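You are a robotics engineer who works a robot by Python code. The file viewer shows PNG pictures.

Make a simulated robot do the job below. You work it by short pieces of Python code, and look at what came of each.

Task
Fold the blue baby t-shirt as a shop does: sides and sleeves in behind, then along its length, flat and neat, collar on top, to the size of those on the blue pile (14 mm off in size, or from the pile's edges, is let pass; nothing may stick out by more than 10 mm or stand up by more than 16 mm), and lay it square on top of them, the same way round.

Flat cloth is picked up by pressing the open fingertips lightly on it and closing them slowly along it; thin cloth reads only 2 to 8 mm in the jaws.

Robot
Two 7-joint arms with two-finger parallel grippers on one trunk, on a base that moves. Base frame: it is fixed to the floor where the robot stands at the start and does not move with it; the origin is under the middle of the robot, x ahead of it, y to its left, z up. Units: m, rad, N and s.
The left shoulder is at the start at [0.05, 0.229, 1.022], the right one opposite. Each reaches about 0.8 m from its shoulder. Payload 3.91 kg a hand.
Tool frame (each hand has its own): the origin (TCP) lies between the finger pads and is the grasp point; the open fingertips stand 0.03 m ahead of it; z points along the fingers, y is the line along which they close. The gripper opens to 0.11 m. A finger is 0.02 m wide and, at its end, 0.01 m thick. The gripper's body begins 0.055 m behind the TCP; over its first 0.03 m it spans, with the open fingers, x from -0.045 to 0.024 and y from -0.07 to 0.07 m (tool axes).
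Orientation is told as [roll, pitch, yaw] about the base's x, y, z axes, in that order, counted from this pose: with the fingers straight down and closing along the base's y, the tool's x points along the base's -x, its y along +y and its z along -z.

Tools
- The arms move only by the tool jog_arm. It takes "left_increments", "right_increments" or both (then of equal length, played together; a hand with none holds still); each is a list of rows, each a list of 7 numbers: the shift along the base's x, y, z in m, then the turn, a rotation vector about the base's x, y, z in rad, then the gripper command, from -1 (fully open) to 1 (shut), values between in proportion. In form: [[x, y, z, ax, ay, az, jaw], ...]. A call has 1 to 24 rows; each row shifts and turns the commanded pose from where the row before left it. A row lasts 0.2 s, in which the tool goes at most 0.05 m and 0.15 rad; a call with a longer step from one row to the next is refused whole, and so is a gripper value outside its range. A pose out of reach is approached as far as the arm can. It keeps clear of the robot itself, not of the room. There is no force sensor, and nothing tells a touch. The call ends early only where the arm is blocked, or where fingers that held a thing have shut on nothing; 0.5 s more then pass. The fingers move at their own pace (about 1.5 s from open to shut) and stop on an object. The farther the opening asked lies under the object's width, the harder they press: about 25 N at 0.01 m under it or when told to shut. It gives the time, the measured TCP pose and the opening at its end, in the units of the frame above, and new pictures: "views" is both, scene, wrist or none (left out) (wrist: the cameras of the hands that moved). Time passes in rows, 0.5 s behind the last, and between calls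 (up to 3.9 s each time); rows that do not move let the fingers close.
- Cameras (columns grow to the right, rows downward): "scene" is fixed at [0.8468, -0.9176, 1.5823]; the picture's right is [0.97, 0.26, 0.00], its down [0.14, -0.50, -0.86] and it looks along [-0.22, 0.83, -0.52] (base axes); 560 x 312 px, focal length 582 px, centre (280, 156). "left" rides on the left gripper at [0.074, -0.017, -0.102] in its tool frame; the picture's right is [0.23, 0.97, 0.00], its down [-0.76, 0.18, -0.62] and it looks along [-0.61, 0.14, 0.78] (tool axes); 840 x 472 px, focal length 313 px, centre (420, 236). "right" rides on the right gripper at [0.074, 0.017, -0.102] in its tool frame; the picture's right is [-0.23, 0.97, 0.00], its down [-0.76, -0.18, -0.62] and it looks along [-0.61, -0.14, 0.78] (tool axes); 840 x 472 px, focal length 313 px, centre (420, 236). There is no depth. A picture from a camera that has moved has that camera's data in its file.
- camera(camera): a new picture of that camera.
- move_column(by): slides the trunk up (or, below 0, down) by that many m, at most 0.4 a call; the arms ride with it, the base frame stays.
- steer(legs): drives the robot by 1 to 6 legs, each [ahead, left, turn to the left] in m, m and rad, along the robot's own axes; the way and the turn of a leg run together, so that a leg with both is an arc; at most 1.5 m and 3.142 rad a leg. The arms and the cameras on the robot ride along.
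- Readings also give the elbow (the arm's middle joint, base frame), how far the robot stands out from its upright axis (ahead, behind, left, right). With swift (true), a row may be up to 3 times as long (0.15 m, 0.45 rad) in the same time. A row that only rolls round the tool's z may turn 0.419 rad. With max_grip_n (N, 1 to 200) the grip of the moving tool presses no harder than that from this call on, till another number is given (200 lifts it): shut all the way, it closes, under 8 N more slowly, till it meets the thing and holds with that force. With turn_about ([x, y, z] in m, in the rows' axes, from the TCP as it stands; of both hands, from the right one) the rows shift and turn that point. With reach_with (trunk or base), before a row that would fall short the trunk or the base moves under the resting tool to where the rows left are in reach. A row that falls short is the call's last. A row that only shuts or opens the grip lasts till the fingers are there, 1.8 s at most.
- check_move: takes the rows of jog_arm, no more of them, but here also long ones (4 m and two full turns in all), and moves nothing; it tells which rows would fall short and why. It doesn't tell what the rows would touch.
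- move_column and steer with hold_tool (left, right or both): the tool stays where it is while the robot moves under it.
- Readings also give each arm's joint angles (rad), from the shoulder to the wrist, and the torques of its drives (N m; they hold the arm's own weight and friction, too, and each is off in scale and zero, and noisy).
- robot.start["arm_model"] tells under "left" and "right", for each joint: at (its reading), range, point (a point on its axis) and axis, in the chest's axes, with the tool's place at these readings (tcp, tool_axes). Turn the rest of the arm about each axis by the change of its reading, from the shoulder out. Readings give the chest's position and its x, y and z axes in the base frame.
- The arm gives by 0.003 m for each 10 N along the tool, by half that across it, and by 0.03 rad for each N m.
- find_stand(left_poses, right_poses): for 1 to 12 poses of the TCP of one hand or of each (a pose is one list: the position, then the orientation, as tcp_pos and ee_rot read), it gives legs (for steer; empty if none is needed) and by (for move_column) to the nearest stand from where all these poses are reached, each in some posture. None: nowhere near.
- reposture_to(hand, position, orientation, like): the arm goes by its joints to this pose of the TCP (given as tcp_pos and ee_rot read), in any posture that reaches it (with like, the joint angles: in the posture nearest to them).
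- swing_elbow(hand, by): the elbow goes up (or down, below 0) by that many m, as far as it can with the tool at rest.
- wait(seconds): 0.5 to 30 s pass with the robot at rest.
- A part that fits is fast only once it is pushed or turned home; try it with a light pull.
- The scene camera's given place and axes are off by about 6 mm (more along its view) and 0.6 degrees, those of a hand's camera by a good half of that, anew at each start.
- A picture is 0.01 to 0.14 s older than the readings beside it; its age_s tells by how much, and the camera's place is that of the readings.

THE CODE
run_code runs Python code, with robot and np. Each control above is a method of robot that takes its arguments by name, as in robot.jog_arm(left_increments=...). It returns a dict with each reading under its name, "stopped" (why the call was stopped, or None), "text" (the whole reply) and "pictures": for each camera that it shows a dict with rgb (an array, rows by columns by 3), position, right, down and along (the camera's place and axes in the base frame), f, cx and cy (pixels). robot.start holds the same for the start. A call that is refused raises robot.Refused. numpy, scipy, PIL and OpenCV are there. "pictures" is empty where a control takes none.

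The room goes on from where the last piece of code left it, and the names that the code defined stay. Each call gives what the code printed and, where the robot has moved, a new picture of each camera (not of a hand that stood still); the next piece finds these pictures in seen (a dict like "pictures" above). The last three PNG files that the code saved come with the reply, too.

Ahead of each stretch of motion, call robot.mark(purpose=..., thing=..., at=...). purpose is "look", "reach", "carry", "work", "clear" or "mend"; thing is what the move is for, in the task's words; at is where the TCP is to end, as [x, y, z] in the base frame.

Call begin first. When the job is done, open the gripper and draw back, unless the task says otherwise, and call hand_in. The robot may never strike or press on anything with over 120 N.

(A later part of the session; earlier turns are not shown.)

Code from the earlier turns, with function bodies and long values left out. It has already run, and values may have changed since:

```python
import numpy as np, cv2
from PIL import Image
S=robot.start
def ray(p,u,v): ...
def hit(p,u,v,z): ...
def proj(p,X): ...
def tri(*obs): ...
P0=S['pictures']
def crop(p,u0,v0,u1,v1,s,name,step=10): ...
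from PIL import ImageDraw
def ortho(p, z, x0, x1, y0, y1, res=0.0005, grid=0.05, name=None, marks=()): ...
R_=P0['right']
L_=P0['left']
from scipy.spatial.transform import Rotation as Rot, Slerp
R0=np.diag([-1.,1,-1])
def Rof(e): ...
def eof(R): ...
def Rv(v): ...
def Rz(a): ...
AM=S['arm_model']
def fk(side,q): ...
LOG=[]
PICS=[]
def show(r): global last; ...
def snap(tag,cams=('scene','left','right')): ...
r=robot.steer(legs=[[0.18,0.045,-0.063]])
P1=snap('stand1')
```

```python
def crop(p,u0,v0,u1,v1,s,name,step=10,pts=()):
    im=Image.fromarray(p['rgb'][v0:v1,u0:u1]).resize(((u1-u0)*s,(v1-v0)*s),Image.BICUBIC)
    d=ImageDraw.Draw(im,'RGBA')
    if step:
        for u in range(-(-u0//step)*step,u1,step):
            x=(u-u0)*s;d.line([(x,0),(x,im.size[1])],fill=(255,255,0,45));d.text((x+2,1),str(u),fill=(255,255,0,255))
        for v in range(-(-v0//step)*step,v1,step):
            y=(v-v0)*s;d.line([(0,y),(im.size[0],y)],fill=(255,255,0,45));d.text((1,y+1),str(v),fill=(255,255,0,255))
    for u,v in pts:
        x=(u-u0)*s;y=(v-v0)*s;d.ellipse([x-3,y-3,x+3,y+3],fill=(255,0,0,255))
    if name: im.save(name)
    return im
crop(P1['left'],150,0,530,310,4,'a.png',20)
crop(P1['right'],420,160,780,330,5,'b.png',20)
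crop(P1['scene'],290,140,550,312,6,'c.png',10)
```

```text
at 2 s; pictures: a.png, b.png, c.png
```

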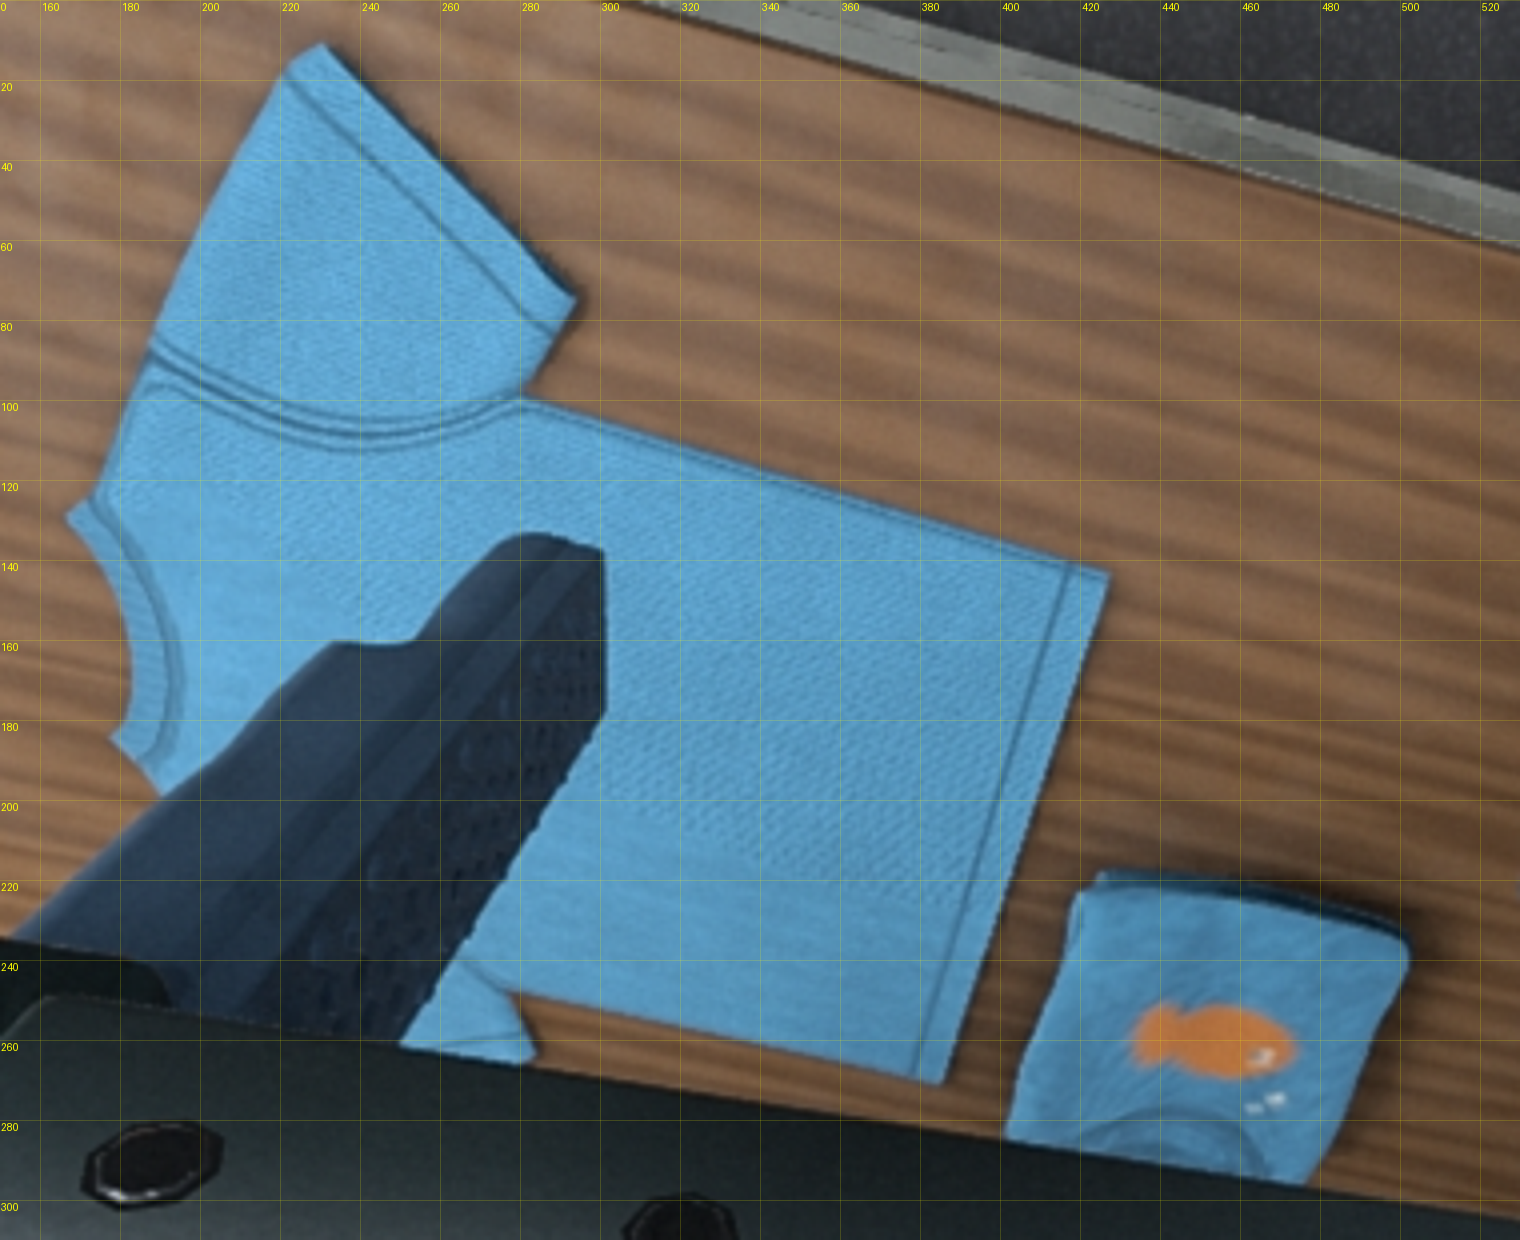

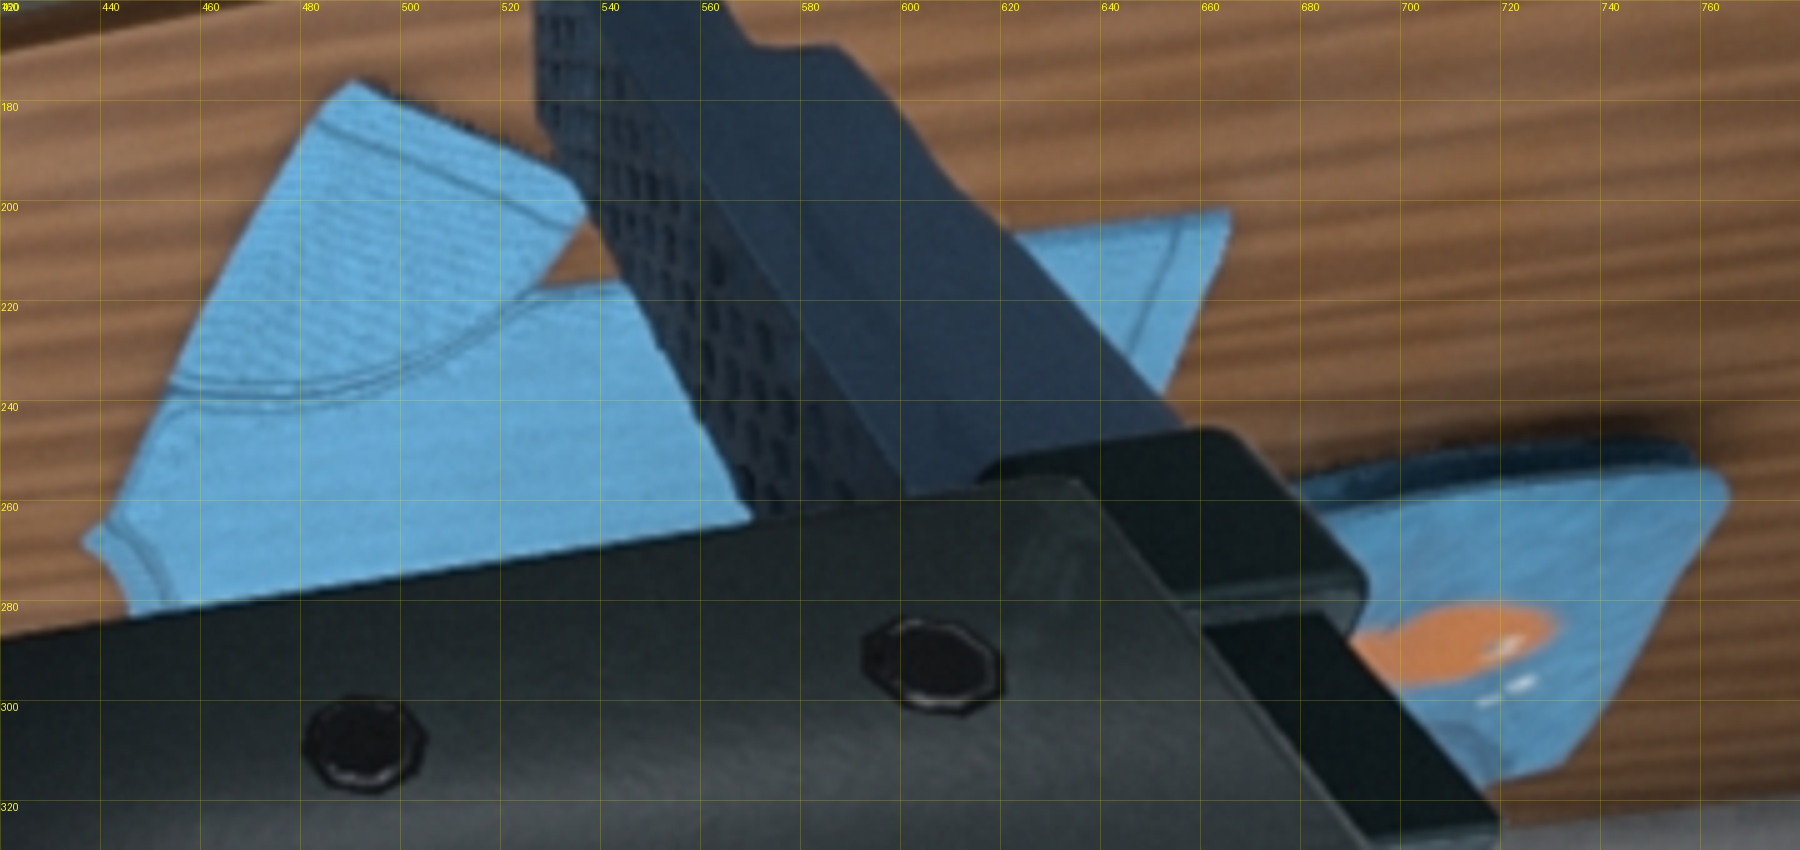

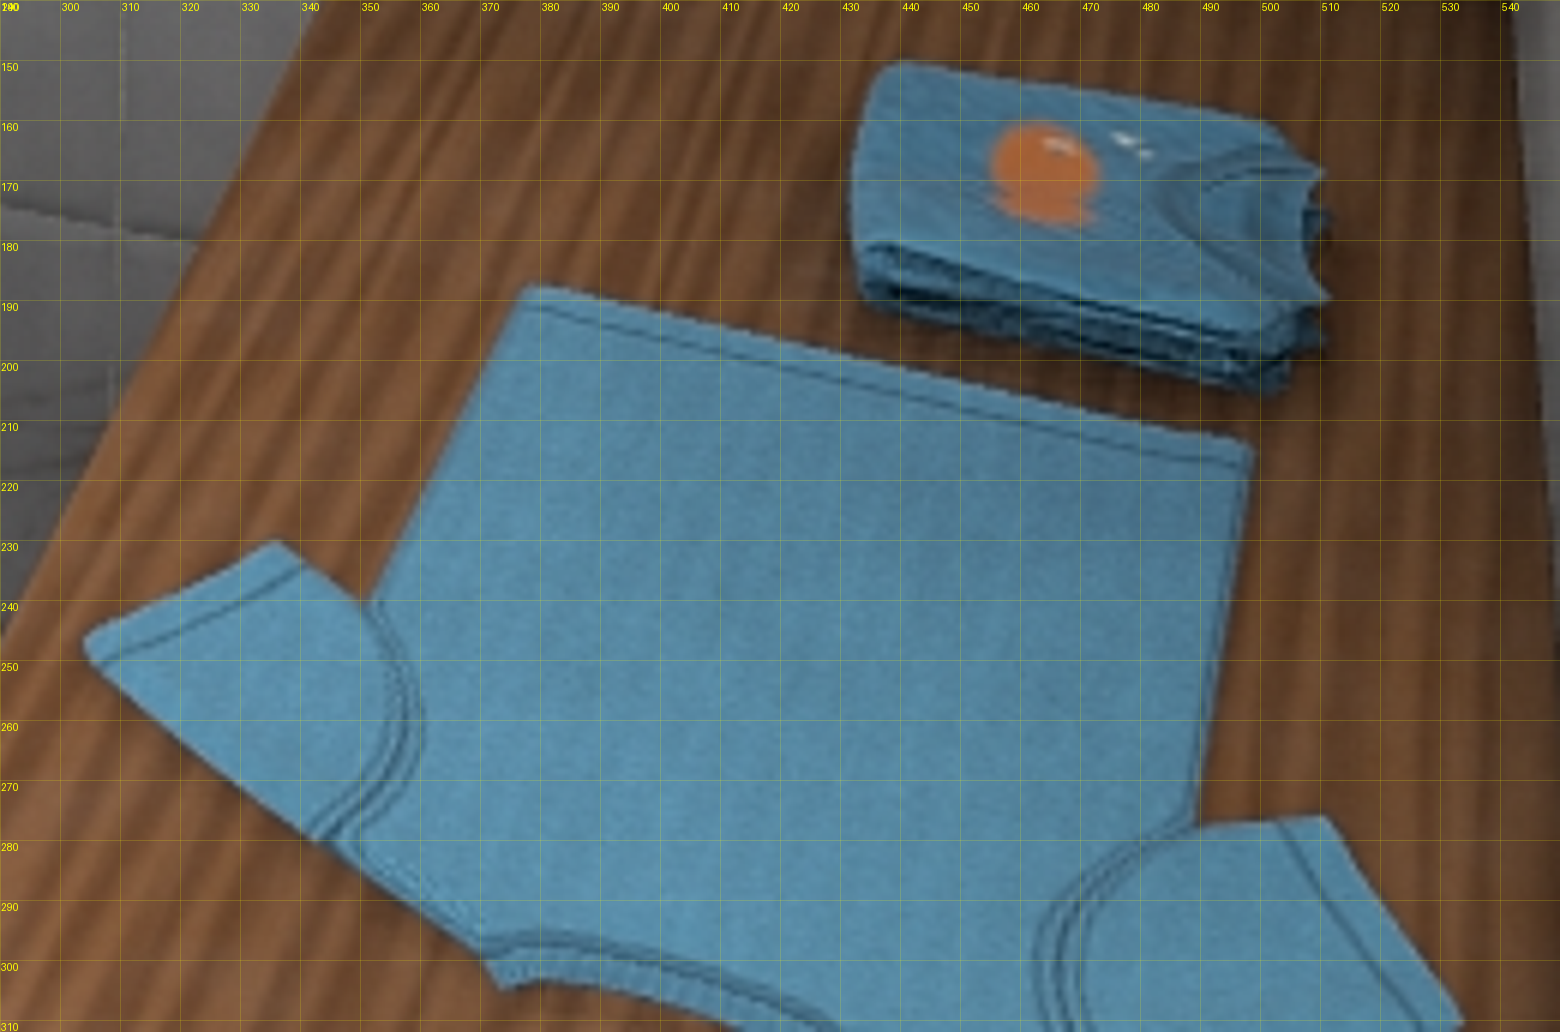

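```python
from scipy.optimize import least_squares
OBS=[]  # (cam name, picture, dict)
OBS.append(('left',P1['left'],dict(tipN=(231,10.5),cuffN=(294,75),armN=(280.5,99),hemN=(427.5,143),hemF=(385.5,271),armF=(276.5,247.5),cuffF=(284,264),colN=(166,129),colF=(177,184.5),shN=(186.5,88),eye=(466,264.3),b1=(468.7,275),b2=(463.5,277))))
OBS.append(('right',P1['right'],dict(tipN=(490.5,175.5),armN=(527.5,217.5),hemN=(666.5,202),colN=(436,268),shN=(453,238),eye=(720.5,289),b1=(724.5,297),b2=(717.5,300.3))))
OBS.append(('scene',P1['scene'],dict(tipN=(303.5,246),cuffN=(336,230),armN=(351,241),hemN=(377.5,187),hemF=(499,213.7),armF=(489,277),cuffF=(511,276),colN=(373.5,305),shN=(344,280),eye=(466.5,164),b1=(477.5,163),b2=(481,165.5))))
OBS.append(('left',P0['left'],dict(hemN=(405.3,243.3),cuffN=(301.5,197),armN=(290,209.7))))
OBS.append(('right',P0['right'],dict(tipN=(505,263))))
CAL={c:np.zeros(6) for c in('scene','left','right')}
def corr(p,c,extra=None):
    v=CAL[c] if isinstance(c,str) else c
    M=np.stack([p['right'],p['down'],p['along']],1)
    U,_,Vt=np.linalg.svd(M);M=U@Vt
    pos=p['position']+M@v[:3];M2=M@Rv(v[3:])
    if extra is not None: pos=pos+extra[:3];M2=Rv(extra[3:])@M2
    q=dict(p);q.update(position=pos,right=M2[:,0],down=M2[:,1],along=M2[:,2]);return q
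FLAT={'tipN','cuffN','armN','hemN','hemF','armF','cuffF','colN','colF','shN','tipF','shF'}
def BA(verbose=True,zprior=None):
    names=sorted({k for _,_,d in OBS for k in d})
    cams=['scene','left','right']
    X0=[]
    for n in names:
        ob=[(p,*d[n]) for _,p,d in OBS if n in d]
        X0.append(tri(*ob)[0] if len(ob)>1 else hit(*ob[0],0.81))
    x0=np.r_[np.zeros(18),np.zeros(6*len(OBS)),0.81,np.ravel(X0)]
    no=18+6*len(OBS)
    def f(x):
        X=dict(zip(names,x[no+1:].reshape(-1,3)));res=[]
        for i,(c,p,d) in enumerate(OBS):
            e=x[18+6*i:24+6*i];q=corr(p,x[6*cams.index(c):6*cams.index(c)+6],e)
            for k,uv in d.items(): res+=list((proj(q,X[k])-uv)/0.7)
            res+=list(e/(np.array([.002]*3+[.003]*3) if c!='scene' else 1e-5))
        res+=list(x[:6]/np.array([.005,.005,.008,.008,.008,.008]))
        res+=list(x[6:18]/np.array(([.003]*3+[.005]*3)*2))
        res+=[(X[k][2]-x[no])/0.001 for k in names if k in FLAT]
        if zprior: res.append((x[no]-zprior[0])/zprior[1])
        return np.array(res)
    s=least_squares(f,x0,x_scale=0.01)
    C=np.linalg.inv(s.jac.T@s.jac)
    for i,c in enumerate(cams): CAL[c]=s.x[6*i:6*i+6]
    X=dict(zip(names,s.x[no+1:].reshape(-1,3)))
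    if verbose:
        print('cost',s.cost,'n',len(s.fun),'z',s.x[no],'+-',C[no,no]**.5);print(CAL)
        for i in range(len(OBS)):print(OBS[i][0],s.x[18+6*i:24+6*i])
        for k in X:print(k,X[k])
    return X,s.x[no]
X,ZS=BA()
def ortho(p,z,x0,x1,y0,y1,res=0.0005,grid=0.05,name=None,marks=(),lines=()):
    H=int(round((x1-x0)/res));W=int(round((y1-y0)/res))
    xs=x1-(np.arange(H)+.5)*res; ys=y1-(np.arange(W)+.5)*res
    XX=np.stack(np.broadcast_arrays(xs[:,None],ys[None,:],z),-1)
    uv=proj(p,XX).astype(np.float32)
    uv[((XX-p['position'])@p['along'])<0.01]=-10
    out=cv2.remap(p['rgb'],uv[...,0]-.5,uv[...,1]-.5,cv2.INTER_CUBIC)
    im=Image.fromarray(out);d=ImageDraw.Draw(im,'RGBA')
    if grid:
        for x in np.arange(np.ceil(x0/grid)*grid,x1,grid):
            r=(x1-x)/res;d.line([(0,r),(W,r)],fill=(255,255,0,60));d.text((2,r+1),'%.2f'%x,fill=(255,255,0,255))
        for y in np.arange(np.ceil(y0/grid)*grid,y1,grid):
            c=(y1-y)/res;d.line([(c,0),(c,H)],fill=(255,255,0,60));d.text((c+2,2),'%.2f'%y,fill=(255,255,0,255))
    for m in marks:
        r=(x1-m[0])/res;c=(y1-m[1])/res;d.ellipse([c-3,r-3,c+3,r+3],fill=(255,0,0,255))
    for l in lines:
        d.line([((y1-m[1])/res,(x1-m[0])/res) for m in l],fill=(255,0,0,200))
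    if name: im.save(name)
    return im
ortho(corr(P1['left'],'left'),ZS,0.6,1.2,-0.3,0.65,0.0006,name='a.png',marks=X.values())
ortho(corr(P1['scene'],'scene'),ZS,0.6,1.2,-0.3,0.65,0.0006,name='b.png',marks=X.values())
```

```text
cost 16.05695472470463 n 132 z 0.8035157013465654 +- 0.004091250854860015
{'scene': array([-0.0016,  0.0049, -0.0009, -0.0144, -0.0006,  0.001 ]), 'left': array([-0.0018,  0.0004,  0.0009, -0.0025, -0.0067,  0.0046]), 'right': array([ 0.0024, -0.0001, -0.0025, -0.001 ,  0.0078, -0.0087])}
left [ 0.0004 -0.0001 -0.0004 -0.0003 -0.0005 -0.0019]
right [-0.0005  0.0003  0.0006 -0.0007 -0.0001  0.0034]
scene [-0. -0. -0. -0. -0. -0.]
left [ 0.0001 -0.0006  0.0002 -0.0004 -0.0005 -0.0009]
right [ 0.0001  0.0009  0.0002  0.0009 -0.0003  0.0008]
armF [ 1.0147 -0.036   0.803 ]
armN [0.746  0.0007 0.8028]
b1 [0.9945 0.319  0.835 ]
b2 [1.0025 0.311  0.8339]
colF [ 0.9045 -0.1746  0.8035]
colN [ 0.8134 -0.1629  0.8027]
cuffF [ 1.0543 -0.0254  0.8038]
cuffN [0.7131 0.0212 0.8046]
eye [0.9696 0.307  0.8344]
hemF [1.0414 0.1684 0.8038]
hemN [0.7742 0.2033 0.8033]
shN [ 0.7521 -0.1181  0.8039]
tipN [ 0.6569 -0.044   0.8038]
at 2 s; pictures: a.png, b.png
```

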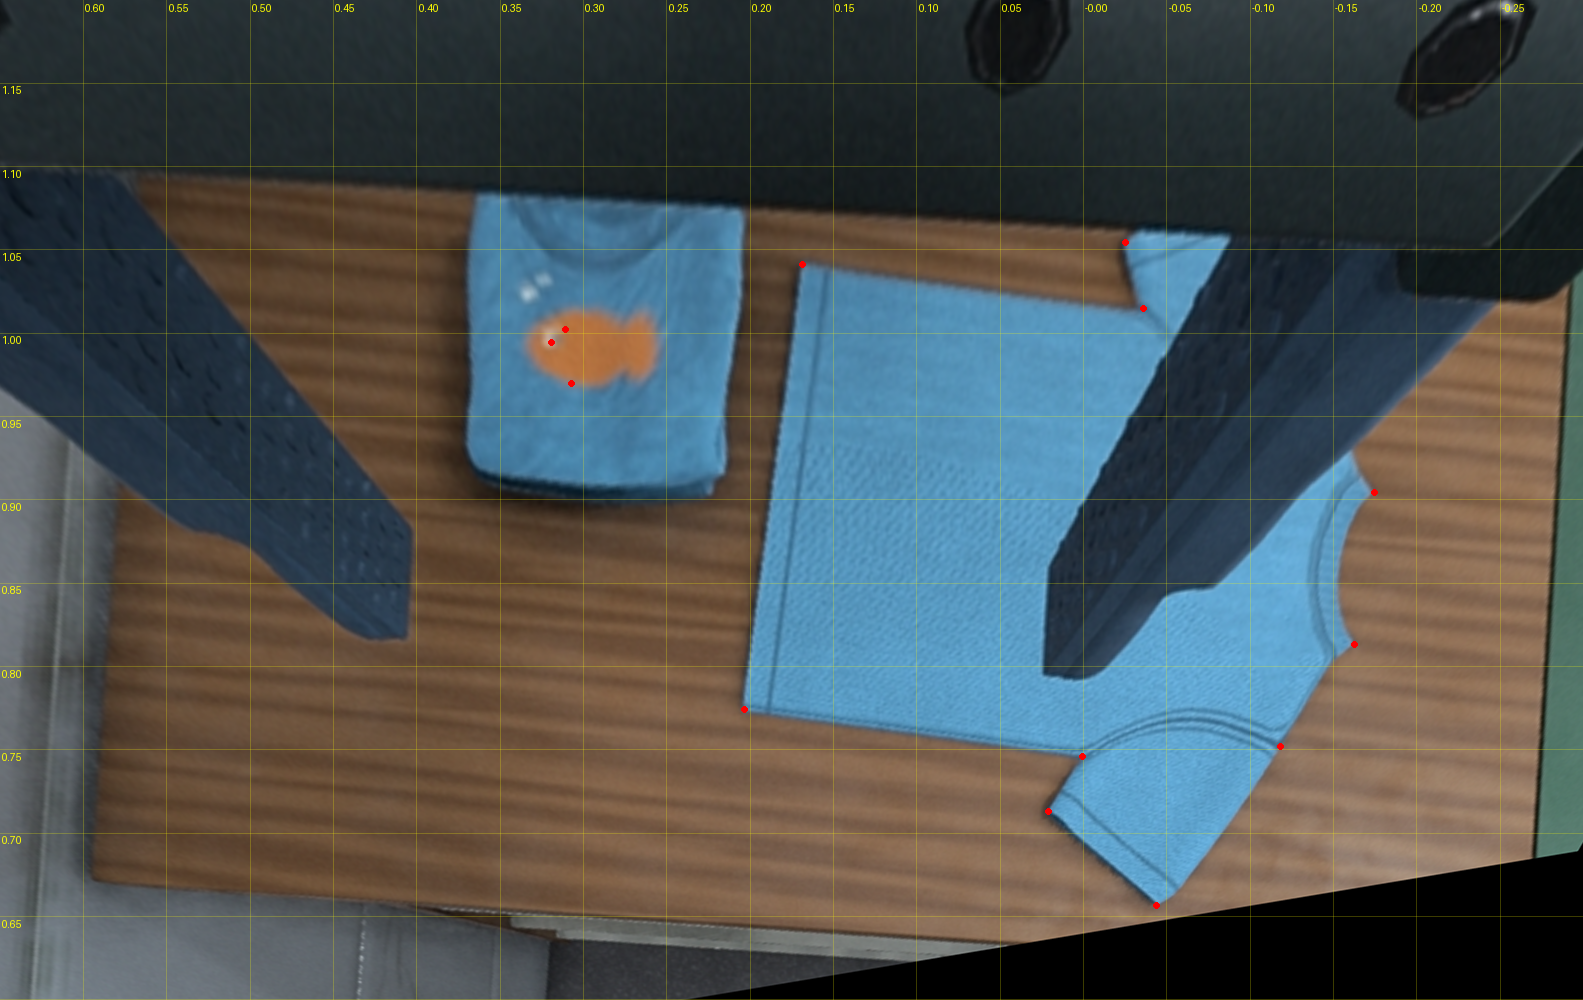

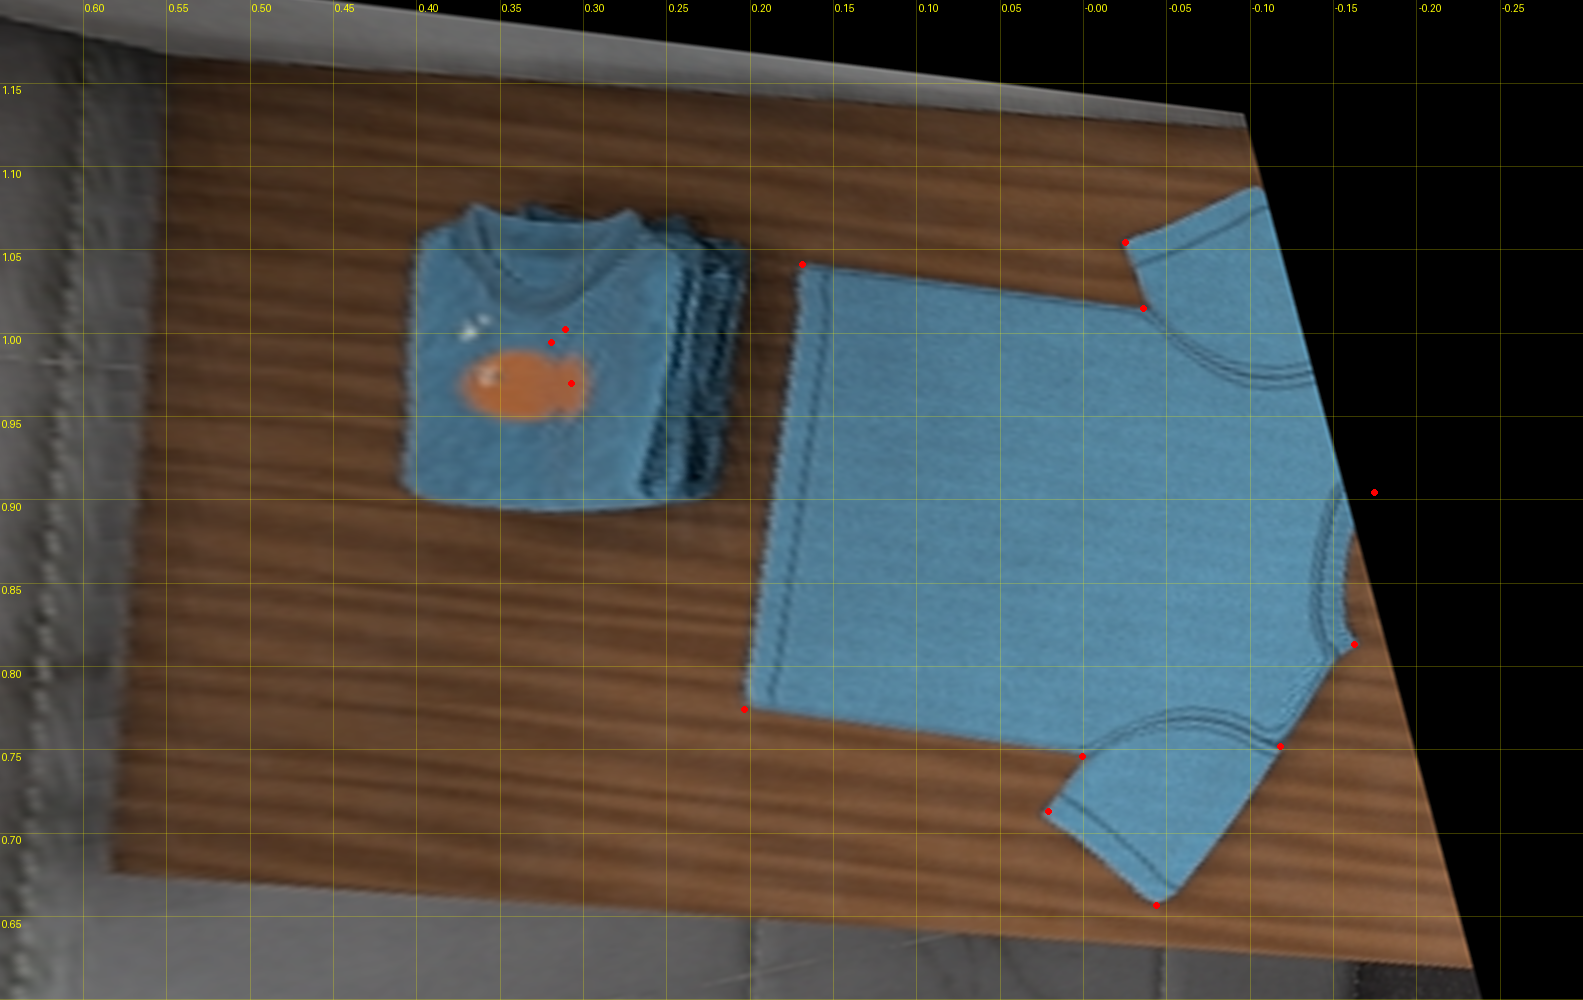

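```python
a=ortho(corr(P1['left'],'left'),0.833,0.86,1.11,0.17,0.41,0.0003,0.02)
b=ortho(corr(P1['scene'],'scene'),0.833,0.86,1.11,0.17,0.41,0.0003,0.02)
def cat(ims,name):
    W=sum(i.size[0] for i in ims);H=max(i.size[1] for i in ims);o=Image.new('RGB',(W,H));x=0
    for i in ims:o.paste(i,(x,0));x+=i.size[0]
    o.save(name)
cat([a,b],'a.png')
crop(P1['scene'],0,0,280,312,4,'b.png',20)
U=(X['hemN']+X['hemF'])/2-(X['colN']+X['colF'])/2;print('len',np.linalg.norm(U),np.degrees(np.arctan2(U[0],U[1])))
print('hem',np.linalg.norm(X['hemN']-X['hemF']),'chest',np.linalg.norm(X['armN']-X['armF']))
U[2]=0;U/=np.linalg.norm(U);V=np.array([U[1],-U[0],0]);O=(X['hemN']+X['hemF'])/2
for k in X: print(k,((X[k]-O)@U).round(4),((X[k]-O)@V).round(4))
```

```text
len 0.3579687284710149 7.833588529199884
hem 0.2694669373208629 chest 0.27114102428462034
armF -0.2052 0.1362
armN -0.2055 -0.135
b1 0.1437 0.0678
b2 0.1368 0.0768
colF -0.3576 0.0459
colN -0.3584 -0.0459
cuffF -0.1894 0.174
cuffN -0.1897 -0.1704
eye 0.1284 0.0448
hemF 0.0009 0.1347
hemN -0.0009 -0.1347
shN -0.3223 -0.1128
tipN -0.2619 -0.2172
at 2 s; pictures: a.png, b.png
```

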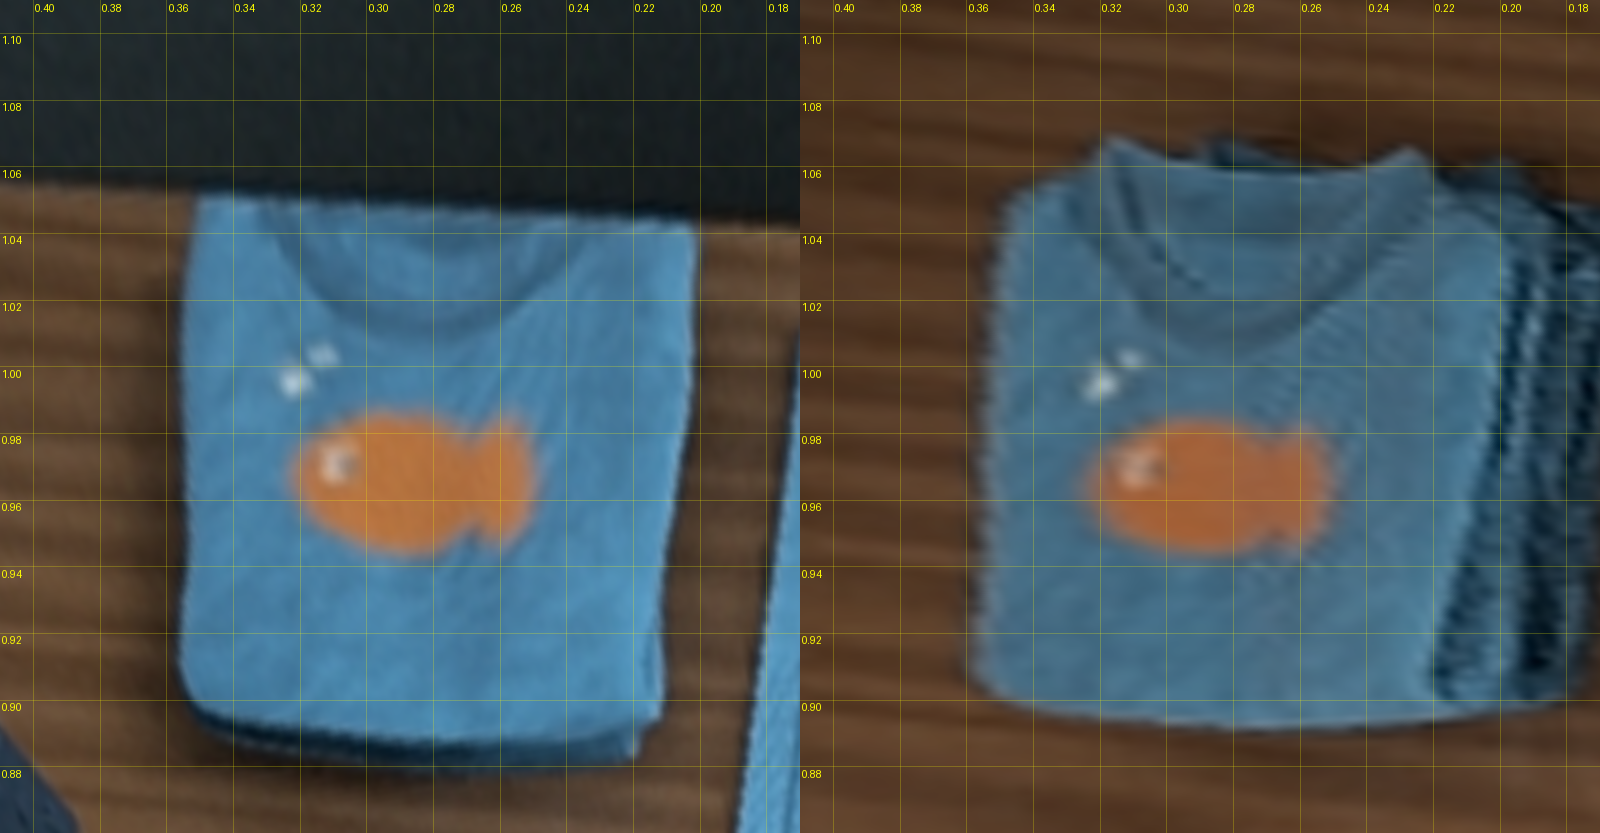

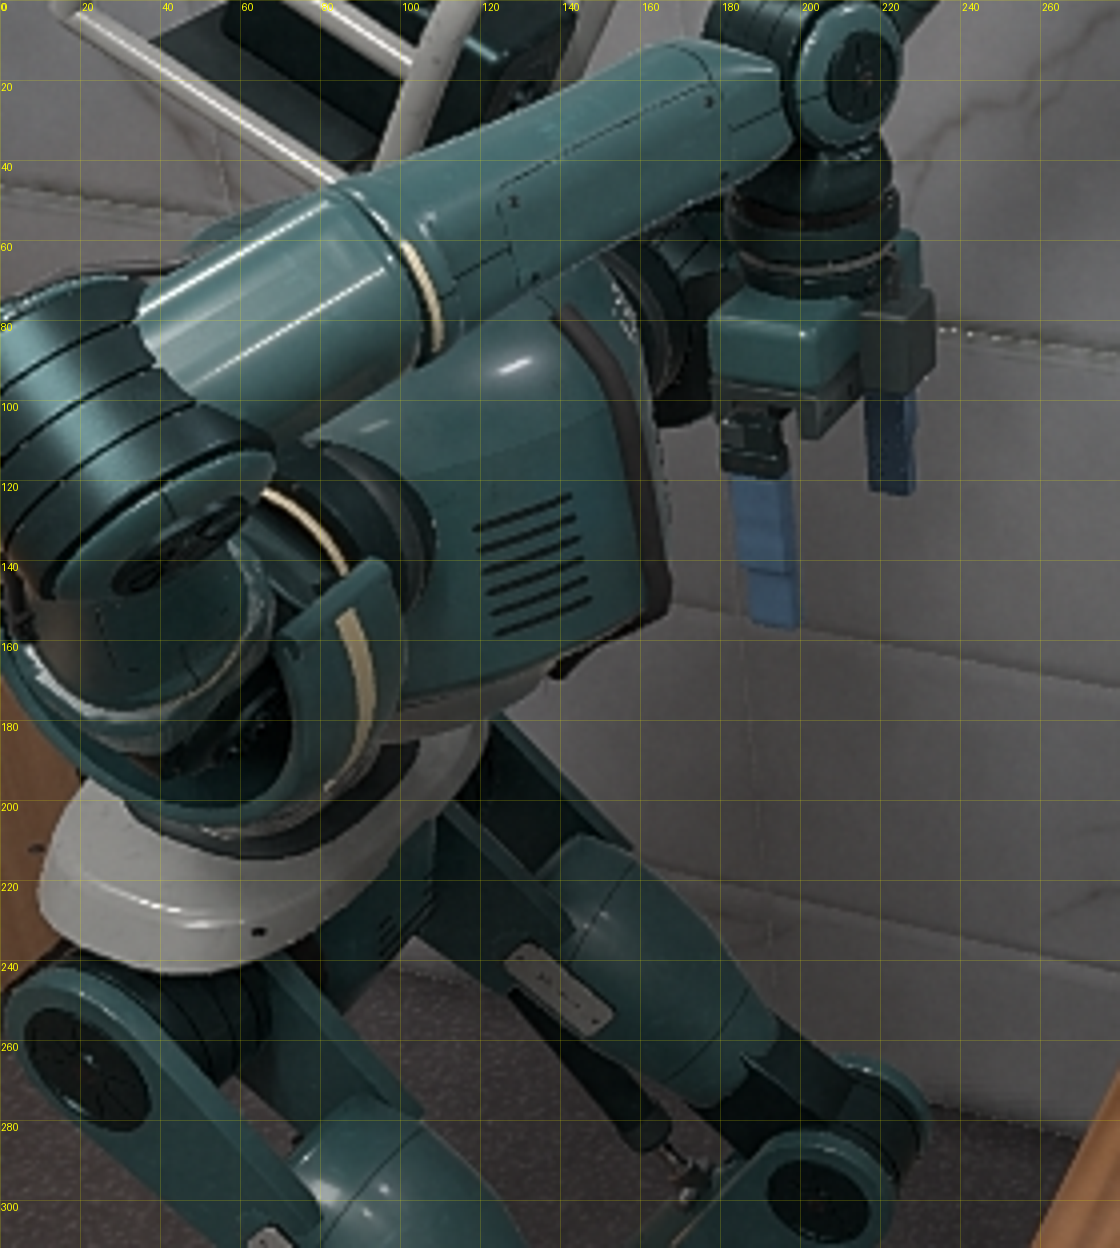

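```python
sc=corr(P1['scene'],'scene')
def base_to_world(b,v): return np.array([b[0],b[1],0])+Rz(b[2])@np.asarray(v,float)
for uv0,uv1,n in [((137.5,294.5),(204.5,299.5),'kneecap'),((68,244),(139.7,247),'plate'),((83,145),(167,152),'chestfront')]:
    f=lambda v:np.r_[proj(sc,base_to_world([-0.0002,-0.0001,0],v))-uv0,proj(sc,base_to_world([0.1811,0.0403,-0.063],v))-uv1]
    s=least_squares(f,[0.2,0.1,0.5]);print(n,s.x,s.fun)
crop(P0['scene'],0,150,200,312,6,'a.png',20)
```

```text
kneecap [0.1548 0.1083 0.3889] [ 0.0141 -0.0604 -0.0169  0.0593]
plate [0.0103 0.0564 0.5824] [-0.059   0.2721  0.0709 -0.2684]
chestfront [ 0.1674 -0.0107  0.9431] [-0.2215  1.3159  0.2644 -1.2913]
at 2 s; pictures: a.png
```

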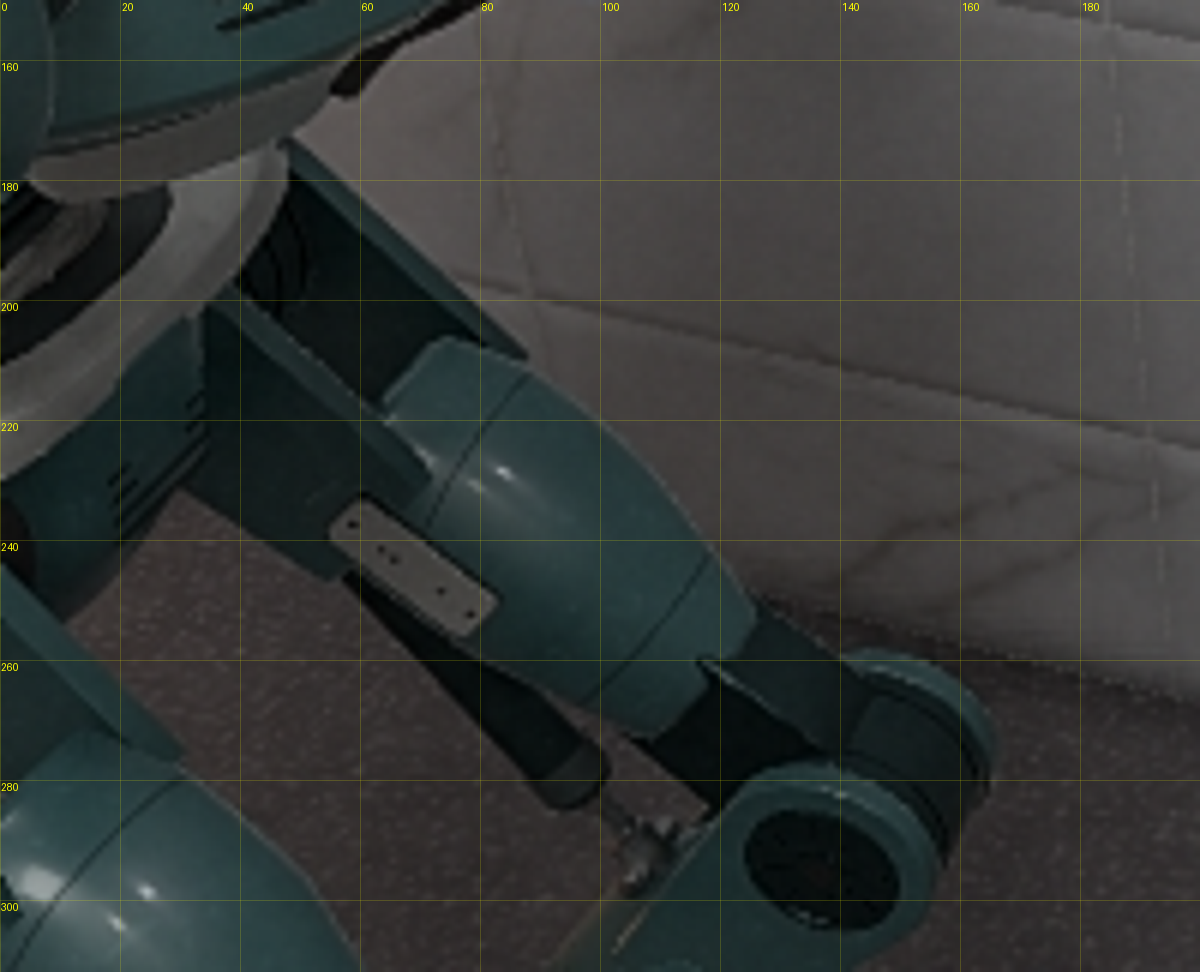

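```python
SIDES=('left','right')
def meas(s): return np.array(last[s+'_tcp_pos']),Rof(last[s+'_ee_rot'])
CMD={s:[*meas(s),0.11] for s in SIDES}
def jaw(w): return float(np.clip(1-w/0.055,-1,1))
def rows_of(s,poses):
    p,R,_=CMD[s];rows=[]
    for p2,R2,w in poses:
        rows.append([*map(float,p2-p),*map(float,Rot.from_matrix(R2@R.T).as_rotvec()),jaw(w)]);p,R=p2,R2
    return rows
def seg(a,b,n,ease=True):
    out=[];rv=Rot.from_matrix(b[1]@a[1].T).as_rotvec()
    for i in range(1,n+1):
        t=i/n
        if ease: t=0.5*t+0.5*(3*t*t-2*t**3)
        out.append([a[0]+(b[0]-a[0])*t,Rv(rv*t)@a[1],b[2]])
    return out
def check(left=None,right=None):
    kw={s+'_increments':rows_of(s,p) for s,p in(('left',left),('right',right)) if p is not None}
    print(robot.check_move(**kw)['text'])
def play(left=None,right=None,quiet=False,**extra):
    global last
    P={s:p for s,p in(('left',left),('right',right)) if p is not None}
    n=len(next(iter(P.values())))
    for i in range(0,n,24):
        kw={s+'_increments':rows_of(s,p[i:i+24]) for s,p in P.items()}
        r=robot.jog_arm(**kw,**extra);last=r
        if r['stopped']:
            print('STOPPED',r['text'])
            for s in P: CMD[s]=[*meas(s),CMD[s][2]]
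            break
        for s,p in P.items(): CMD[s]=list(p[i:i+24][-1])
    if not quiet:
        show(r)
        for s in P: print(s,'meas-cmd',(meas(s)[0]-CMD[s][0]).round(4),Rot.from_matrix(meas(s)[1]@CMD[s][1].T).as_rotvec().round(3))
    return r
def tipof(pose): return pose[0]+0.03*pose[1][:,2]
def attip(tip,R,w): return [np.asarray(tip,float)-0.03*R[:,2],R,w]
ang=np.arctan2(-V[1],V[0]);print(np.degrees(ang))
RL=Rof([0,0,np.pi/2-ang]);RR=Rof([0,0,-np.pi/2-ang])
def SH(u,v,z): p=O+U*u+V*v;return np.array([p[0],p[1],z])
gL=SH(-0.018,-0.135+0.009,0.8035);gR=SH(-0.254,-0.217+0.013,0.8035)
print(gL,gR)
midL=attip(gL+[-0.02,0,0.19],RL,0.036);midR=attip(gR+[-0.02,0,0.19],RR,0.036)
hovL=attip(gL+[0,0,0.03],RL,0.036);hovR=attip(gR+[0,0,0.03],RR,0.036)
pl=seg(CMD['left'],midL,14);pr=seg(CMD['right'],midR,14)
check(pl+seg(midL,hovL,6),pr+seg(midR,hovR,6))
```

```text
7.833588529199884
[0.7805 0.1852 0.8035] [ 0.671  -0.0379  0.8035]
every row is in reach
at 2 s; pictures: scene
```

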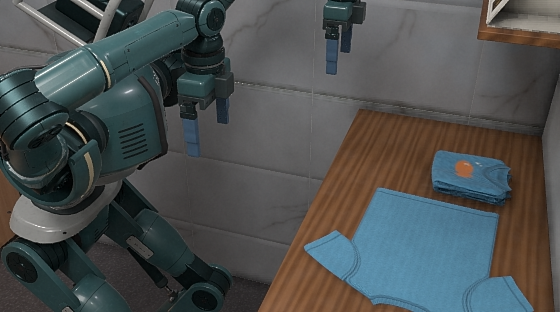

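```python
robot.mark(purpose='reach',thing='near side of the blue baby t-shirt (hem corner and sleeve)',at=[float(x) for x in gL+[0,0,0.03]])
play(pl,pr)
P2=snap('mid')
```

```text
t 5.1 stopped None base [0.1826, 0.0432, -0.065] chest [0.1814, 0.0404, 1.0216] out [0.63, 0.3, 0.38, 0.34]
left [0.7603, 0.1856, 1.0237] [-0.004, -0.002, 1.436] w 0.036 elb [0.498, 0.3309, 1.19]
   q [2.206, 0.314, -2.199, 0.995, -0.866, 1.604, -1.147] tau [14.77, -0.71, 3.17, -4.66, -0.08, 0.12, 0.07]
right [0.6518, -0.0379, 1.0238] [0.0, 0.001, -1.71] w 0.036 elb [0.432, -0.2411, 1.241]
   q [2.402, 0.171, -2.206, 1.363, -0.674, 1.426, -0.646] tau [8.66, 1.9, 5.1, -6.92, 0.06, 0.15, 0.11]
left meas-cmd [-0.0002  0.0004  0.0002] [ 0.001 -0.004  0.002]
right meas-cmd [0.0008 0.     0.0003] [ 0.001 -0.    -0.002]
at 5 s; pictures: scene, right, left
```

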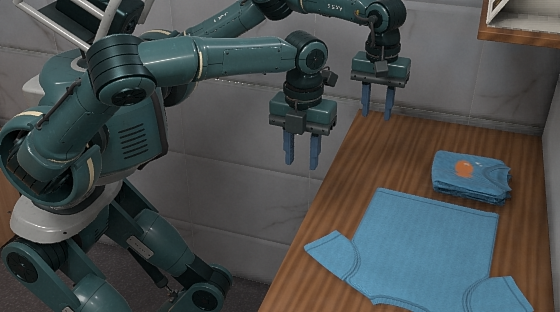

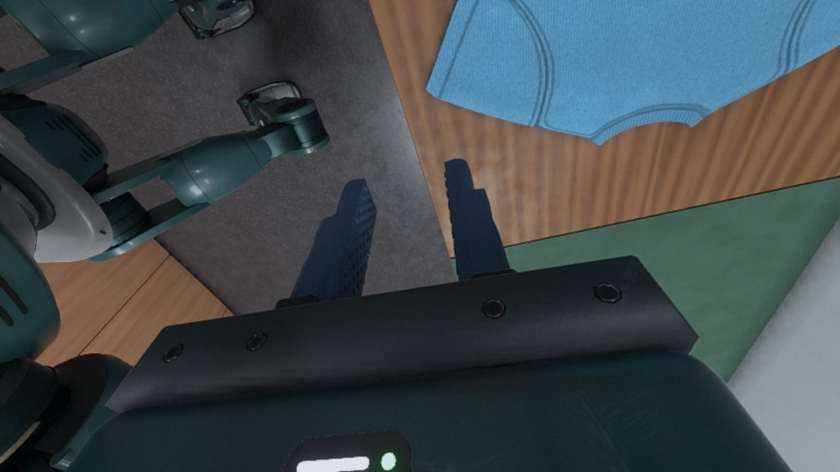

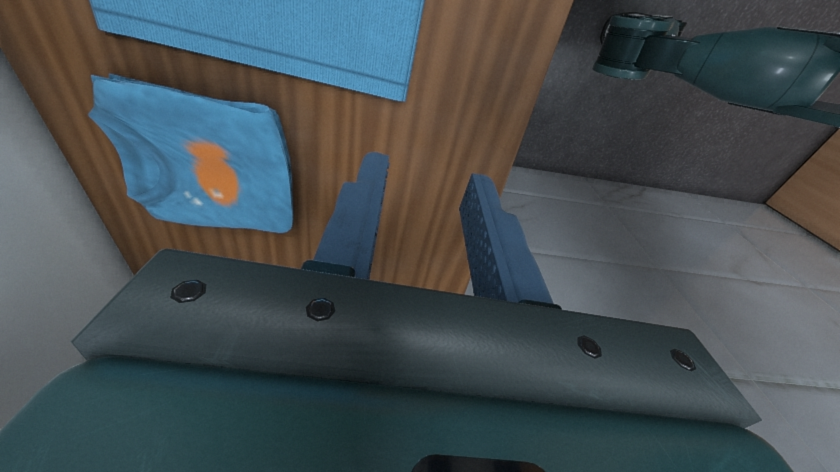

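```python
crop(P2['left'],70,0,430,250,4,'a.png',20)
crop(P2['right'],410,0,840,170,4,'b.png',20)
for c in SIDES:
    q=corr(P2[c],c);print(c,{k:proj(q,X[k]).round(1) for k in X})
```

```text
left {'armF': array([ -68.7, -468.2]), 'armN': array([ 477. , -248.8]), 'b1': array([201. , 203.5]), 'b2': array([191.4, 196.2]), 'colF': array([  -94.9, -1802.5]), 'colN': array([  342.7, -1420.6]), 'cuffF': array([-139. , -437.7]), 'cuffN': array([ 522.5, -186.2]), 'eye': array([221. , 195.7]), 'hemF': array([105.1,  35.1]), 'hemN': array([407.8, 104.5]), 'shN': array([ 528.6, -848.6]), 'tipN': array([ 667. , -376.6])}
right {'armF': array([ 894. , -104.7]), 'armN': array([506.4,  -0.2]), 'b1': array([-9995.6, 25882.5]), 'b2': array([-30853. ,  72892.2]), 'colF': array([689.7, 131. ]), 'colN': array([596.6, 149.6]), 'cuffF': array([ 980. , -157.4]), 'cuffN': array([461.4, -12. ]), 'eye': array([  8220.1, -20396.1]), 'hemF': array([ 1362.5, -1058.9]), 'hemN': array([ 483.4, -583.8]), 'shN': array([533.8, 131.2]), 'tipN': array([423.5,  94.1])}
at 5 s; pictures: a.png, b.png
```

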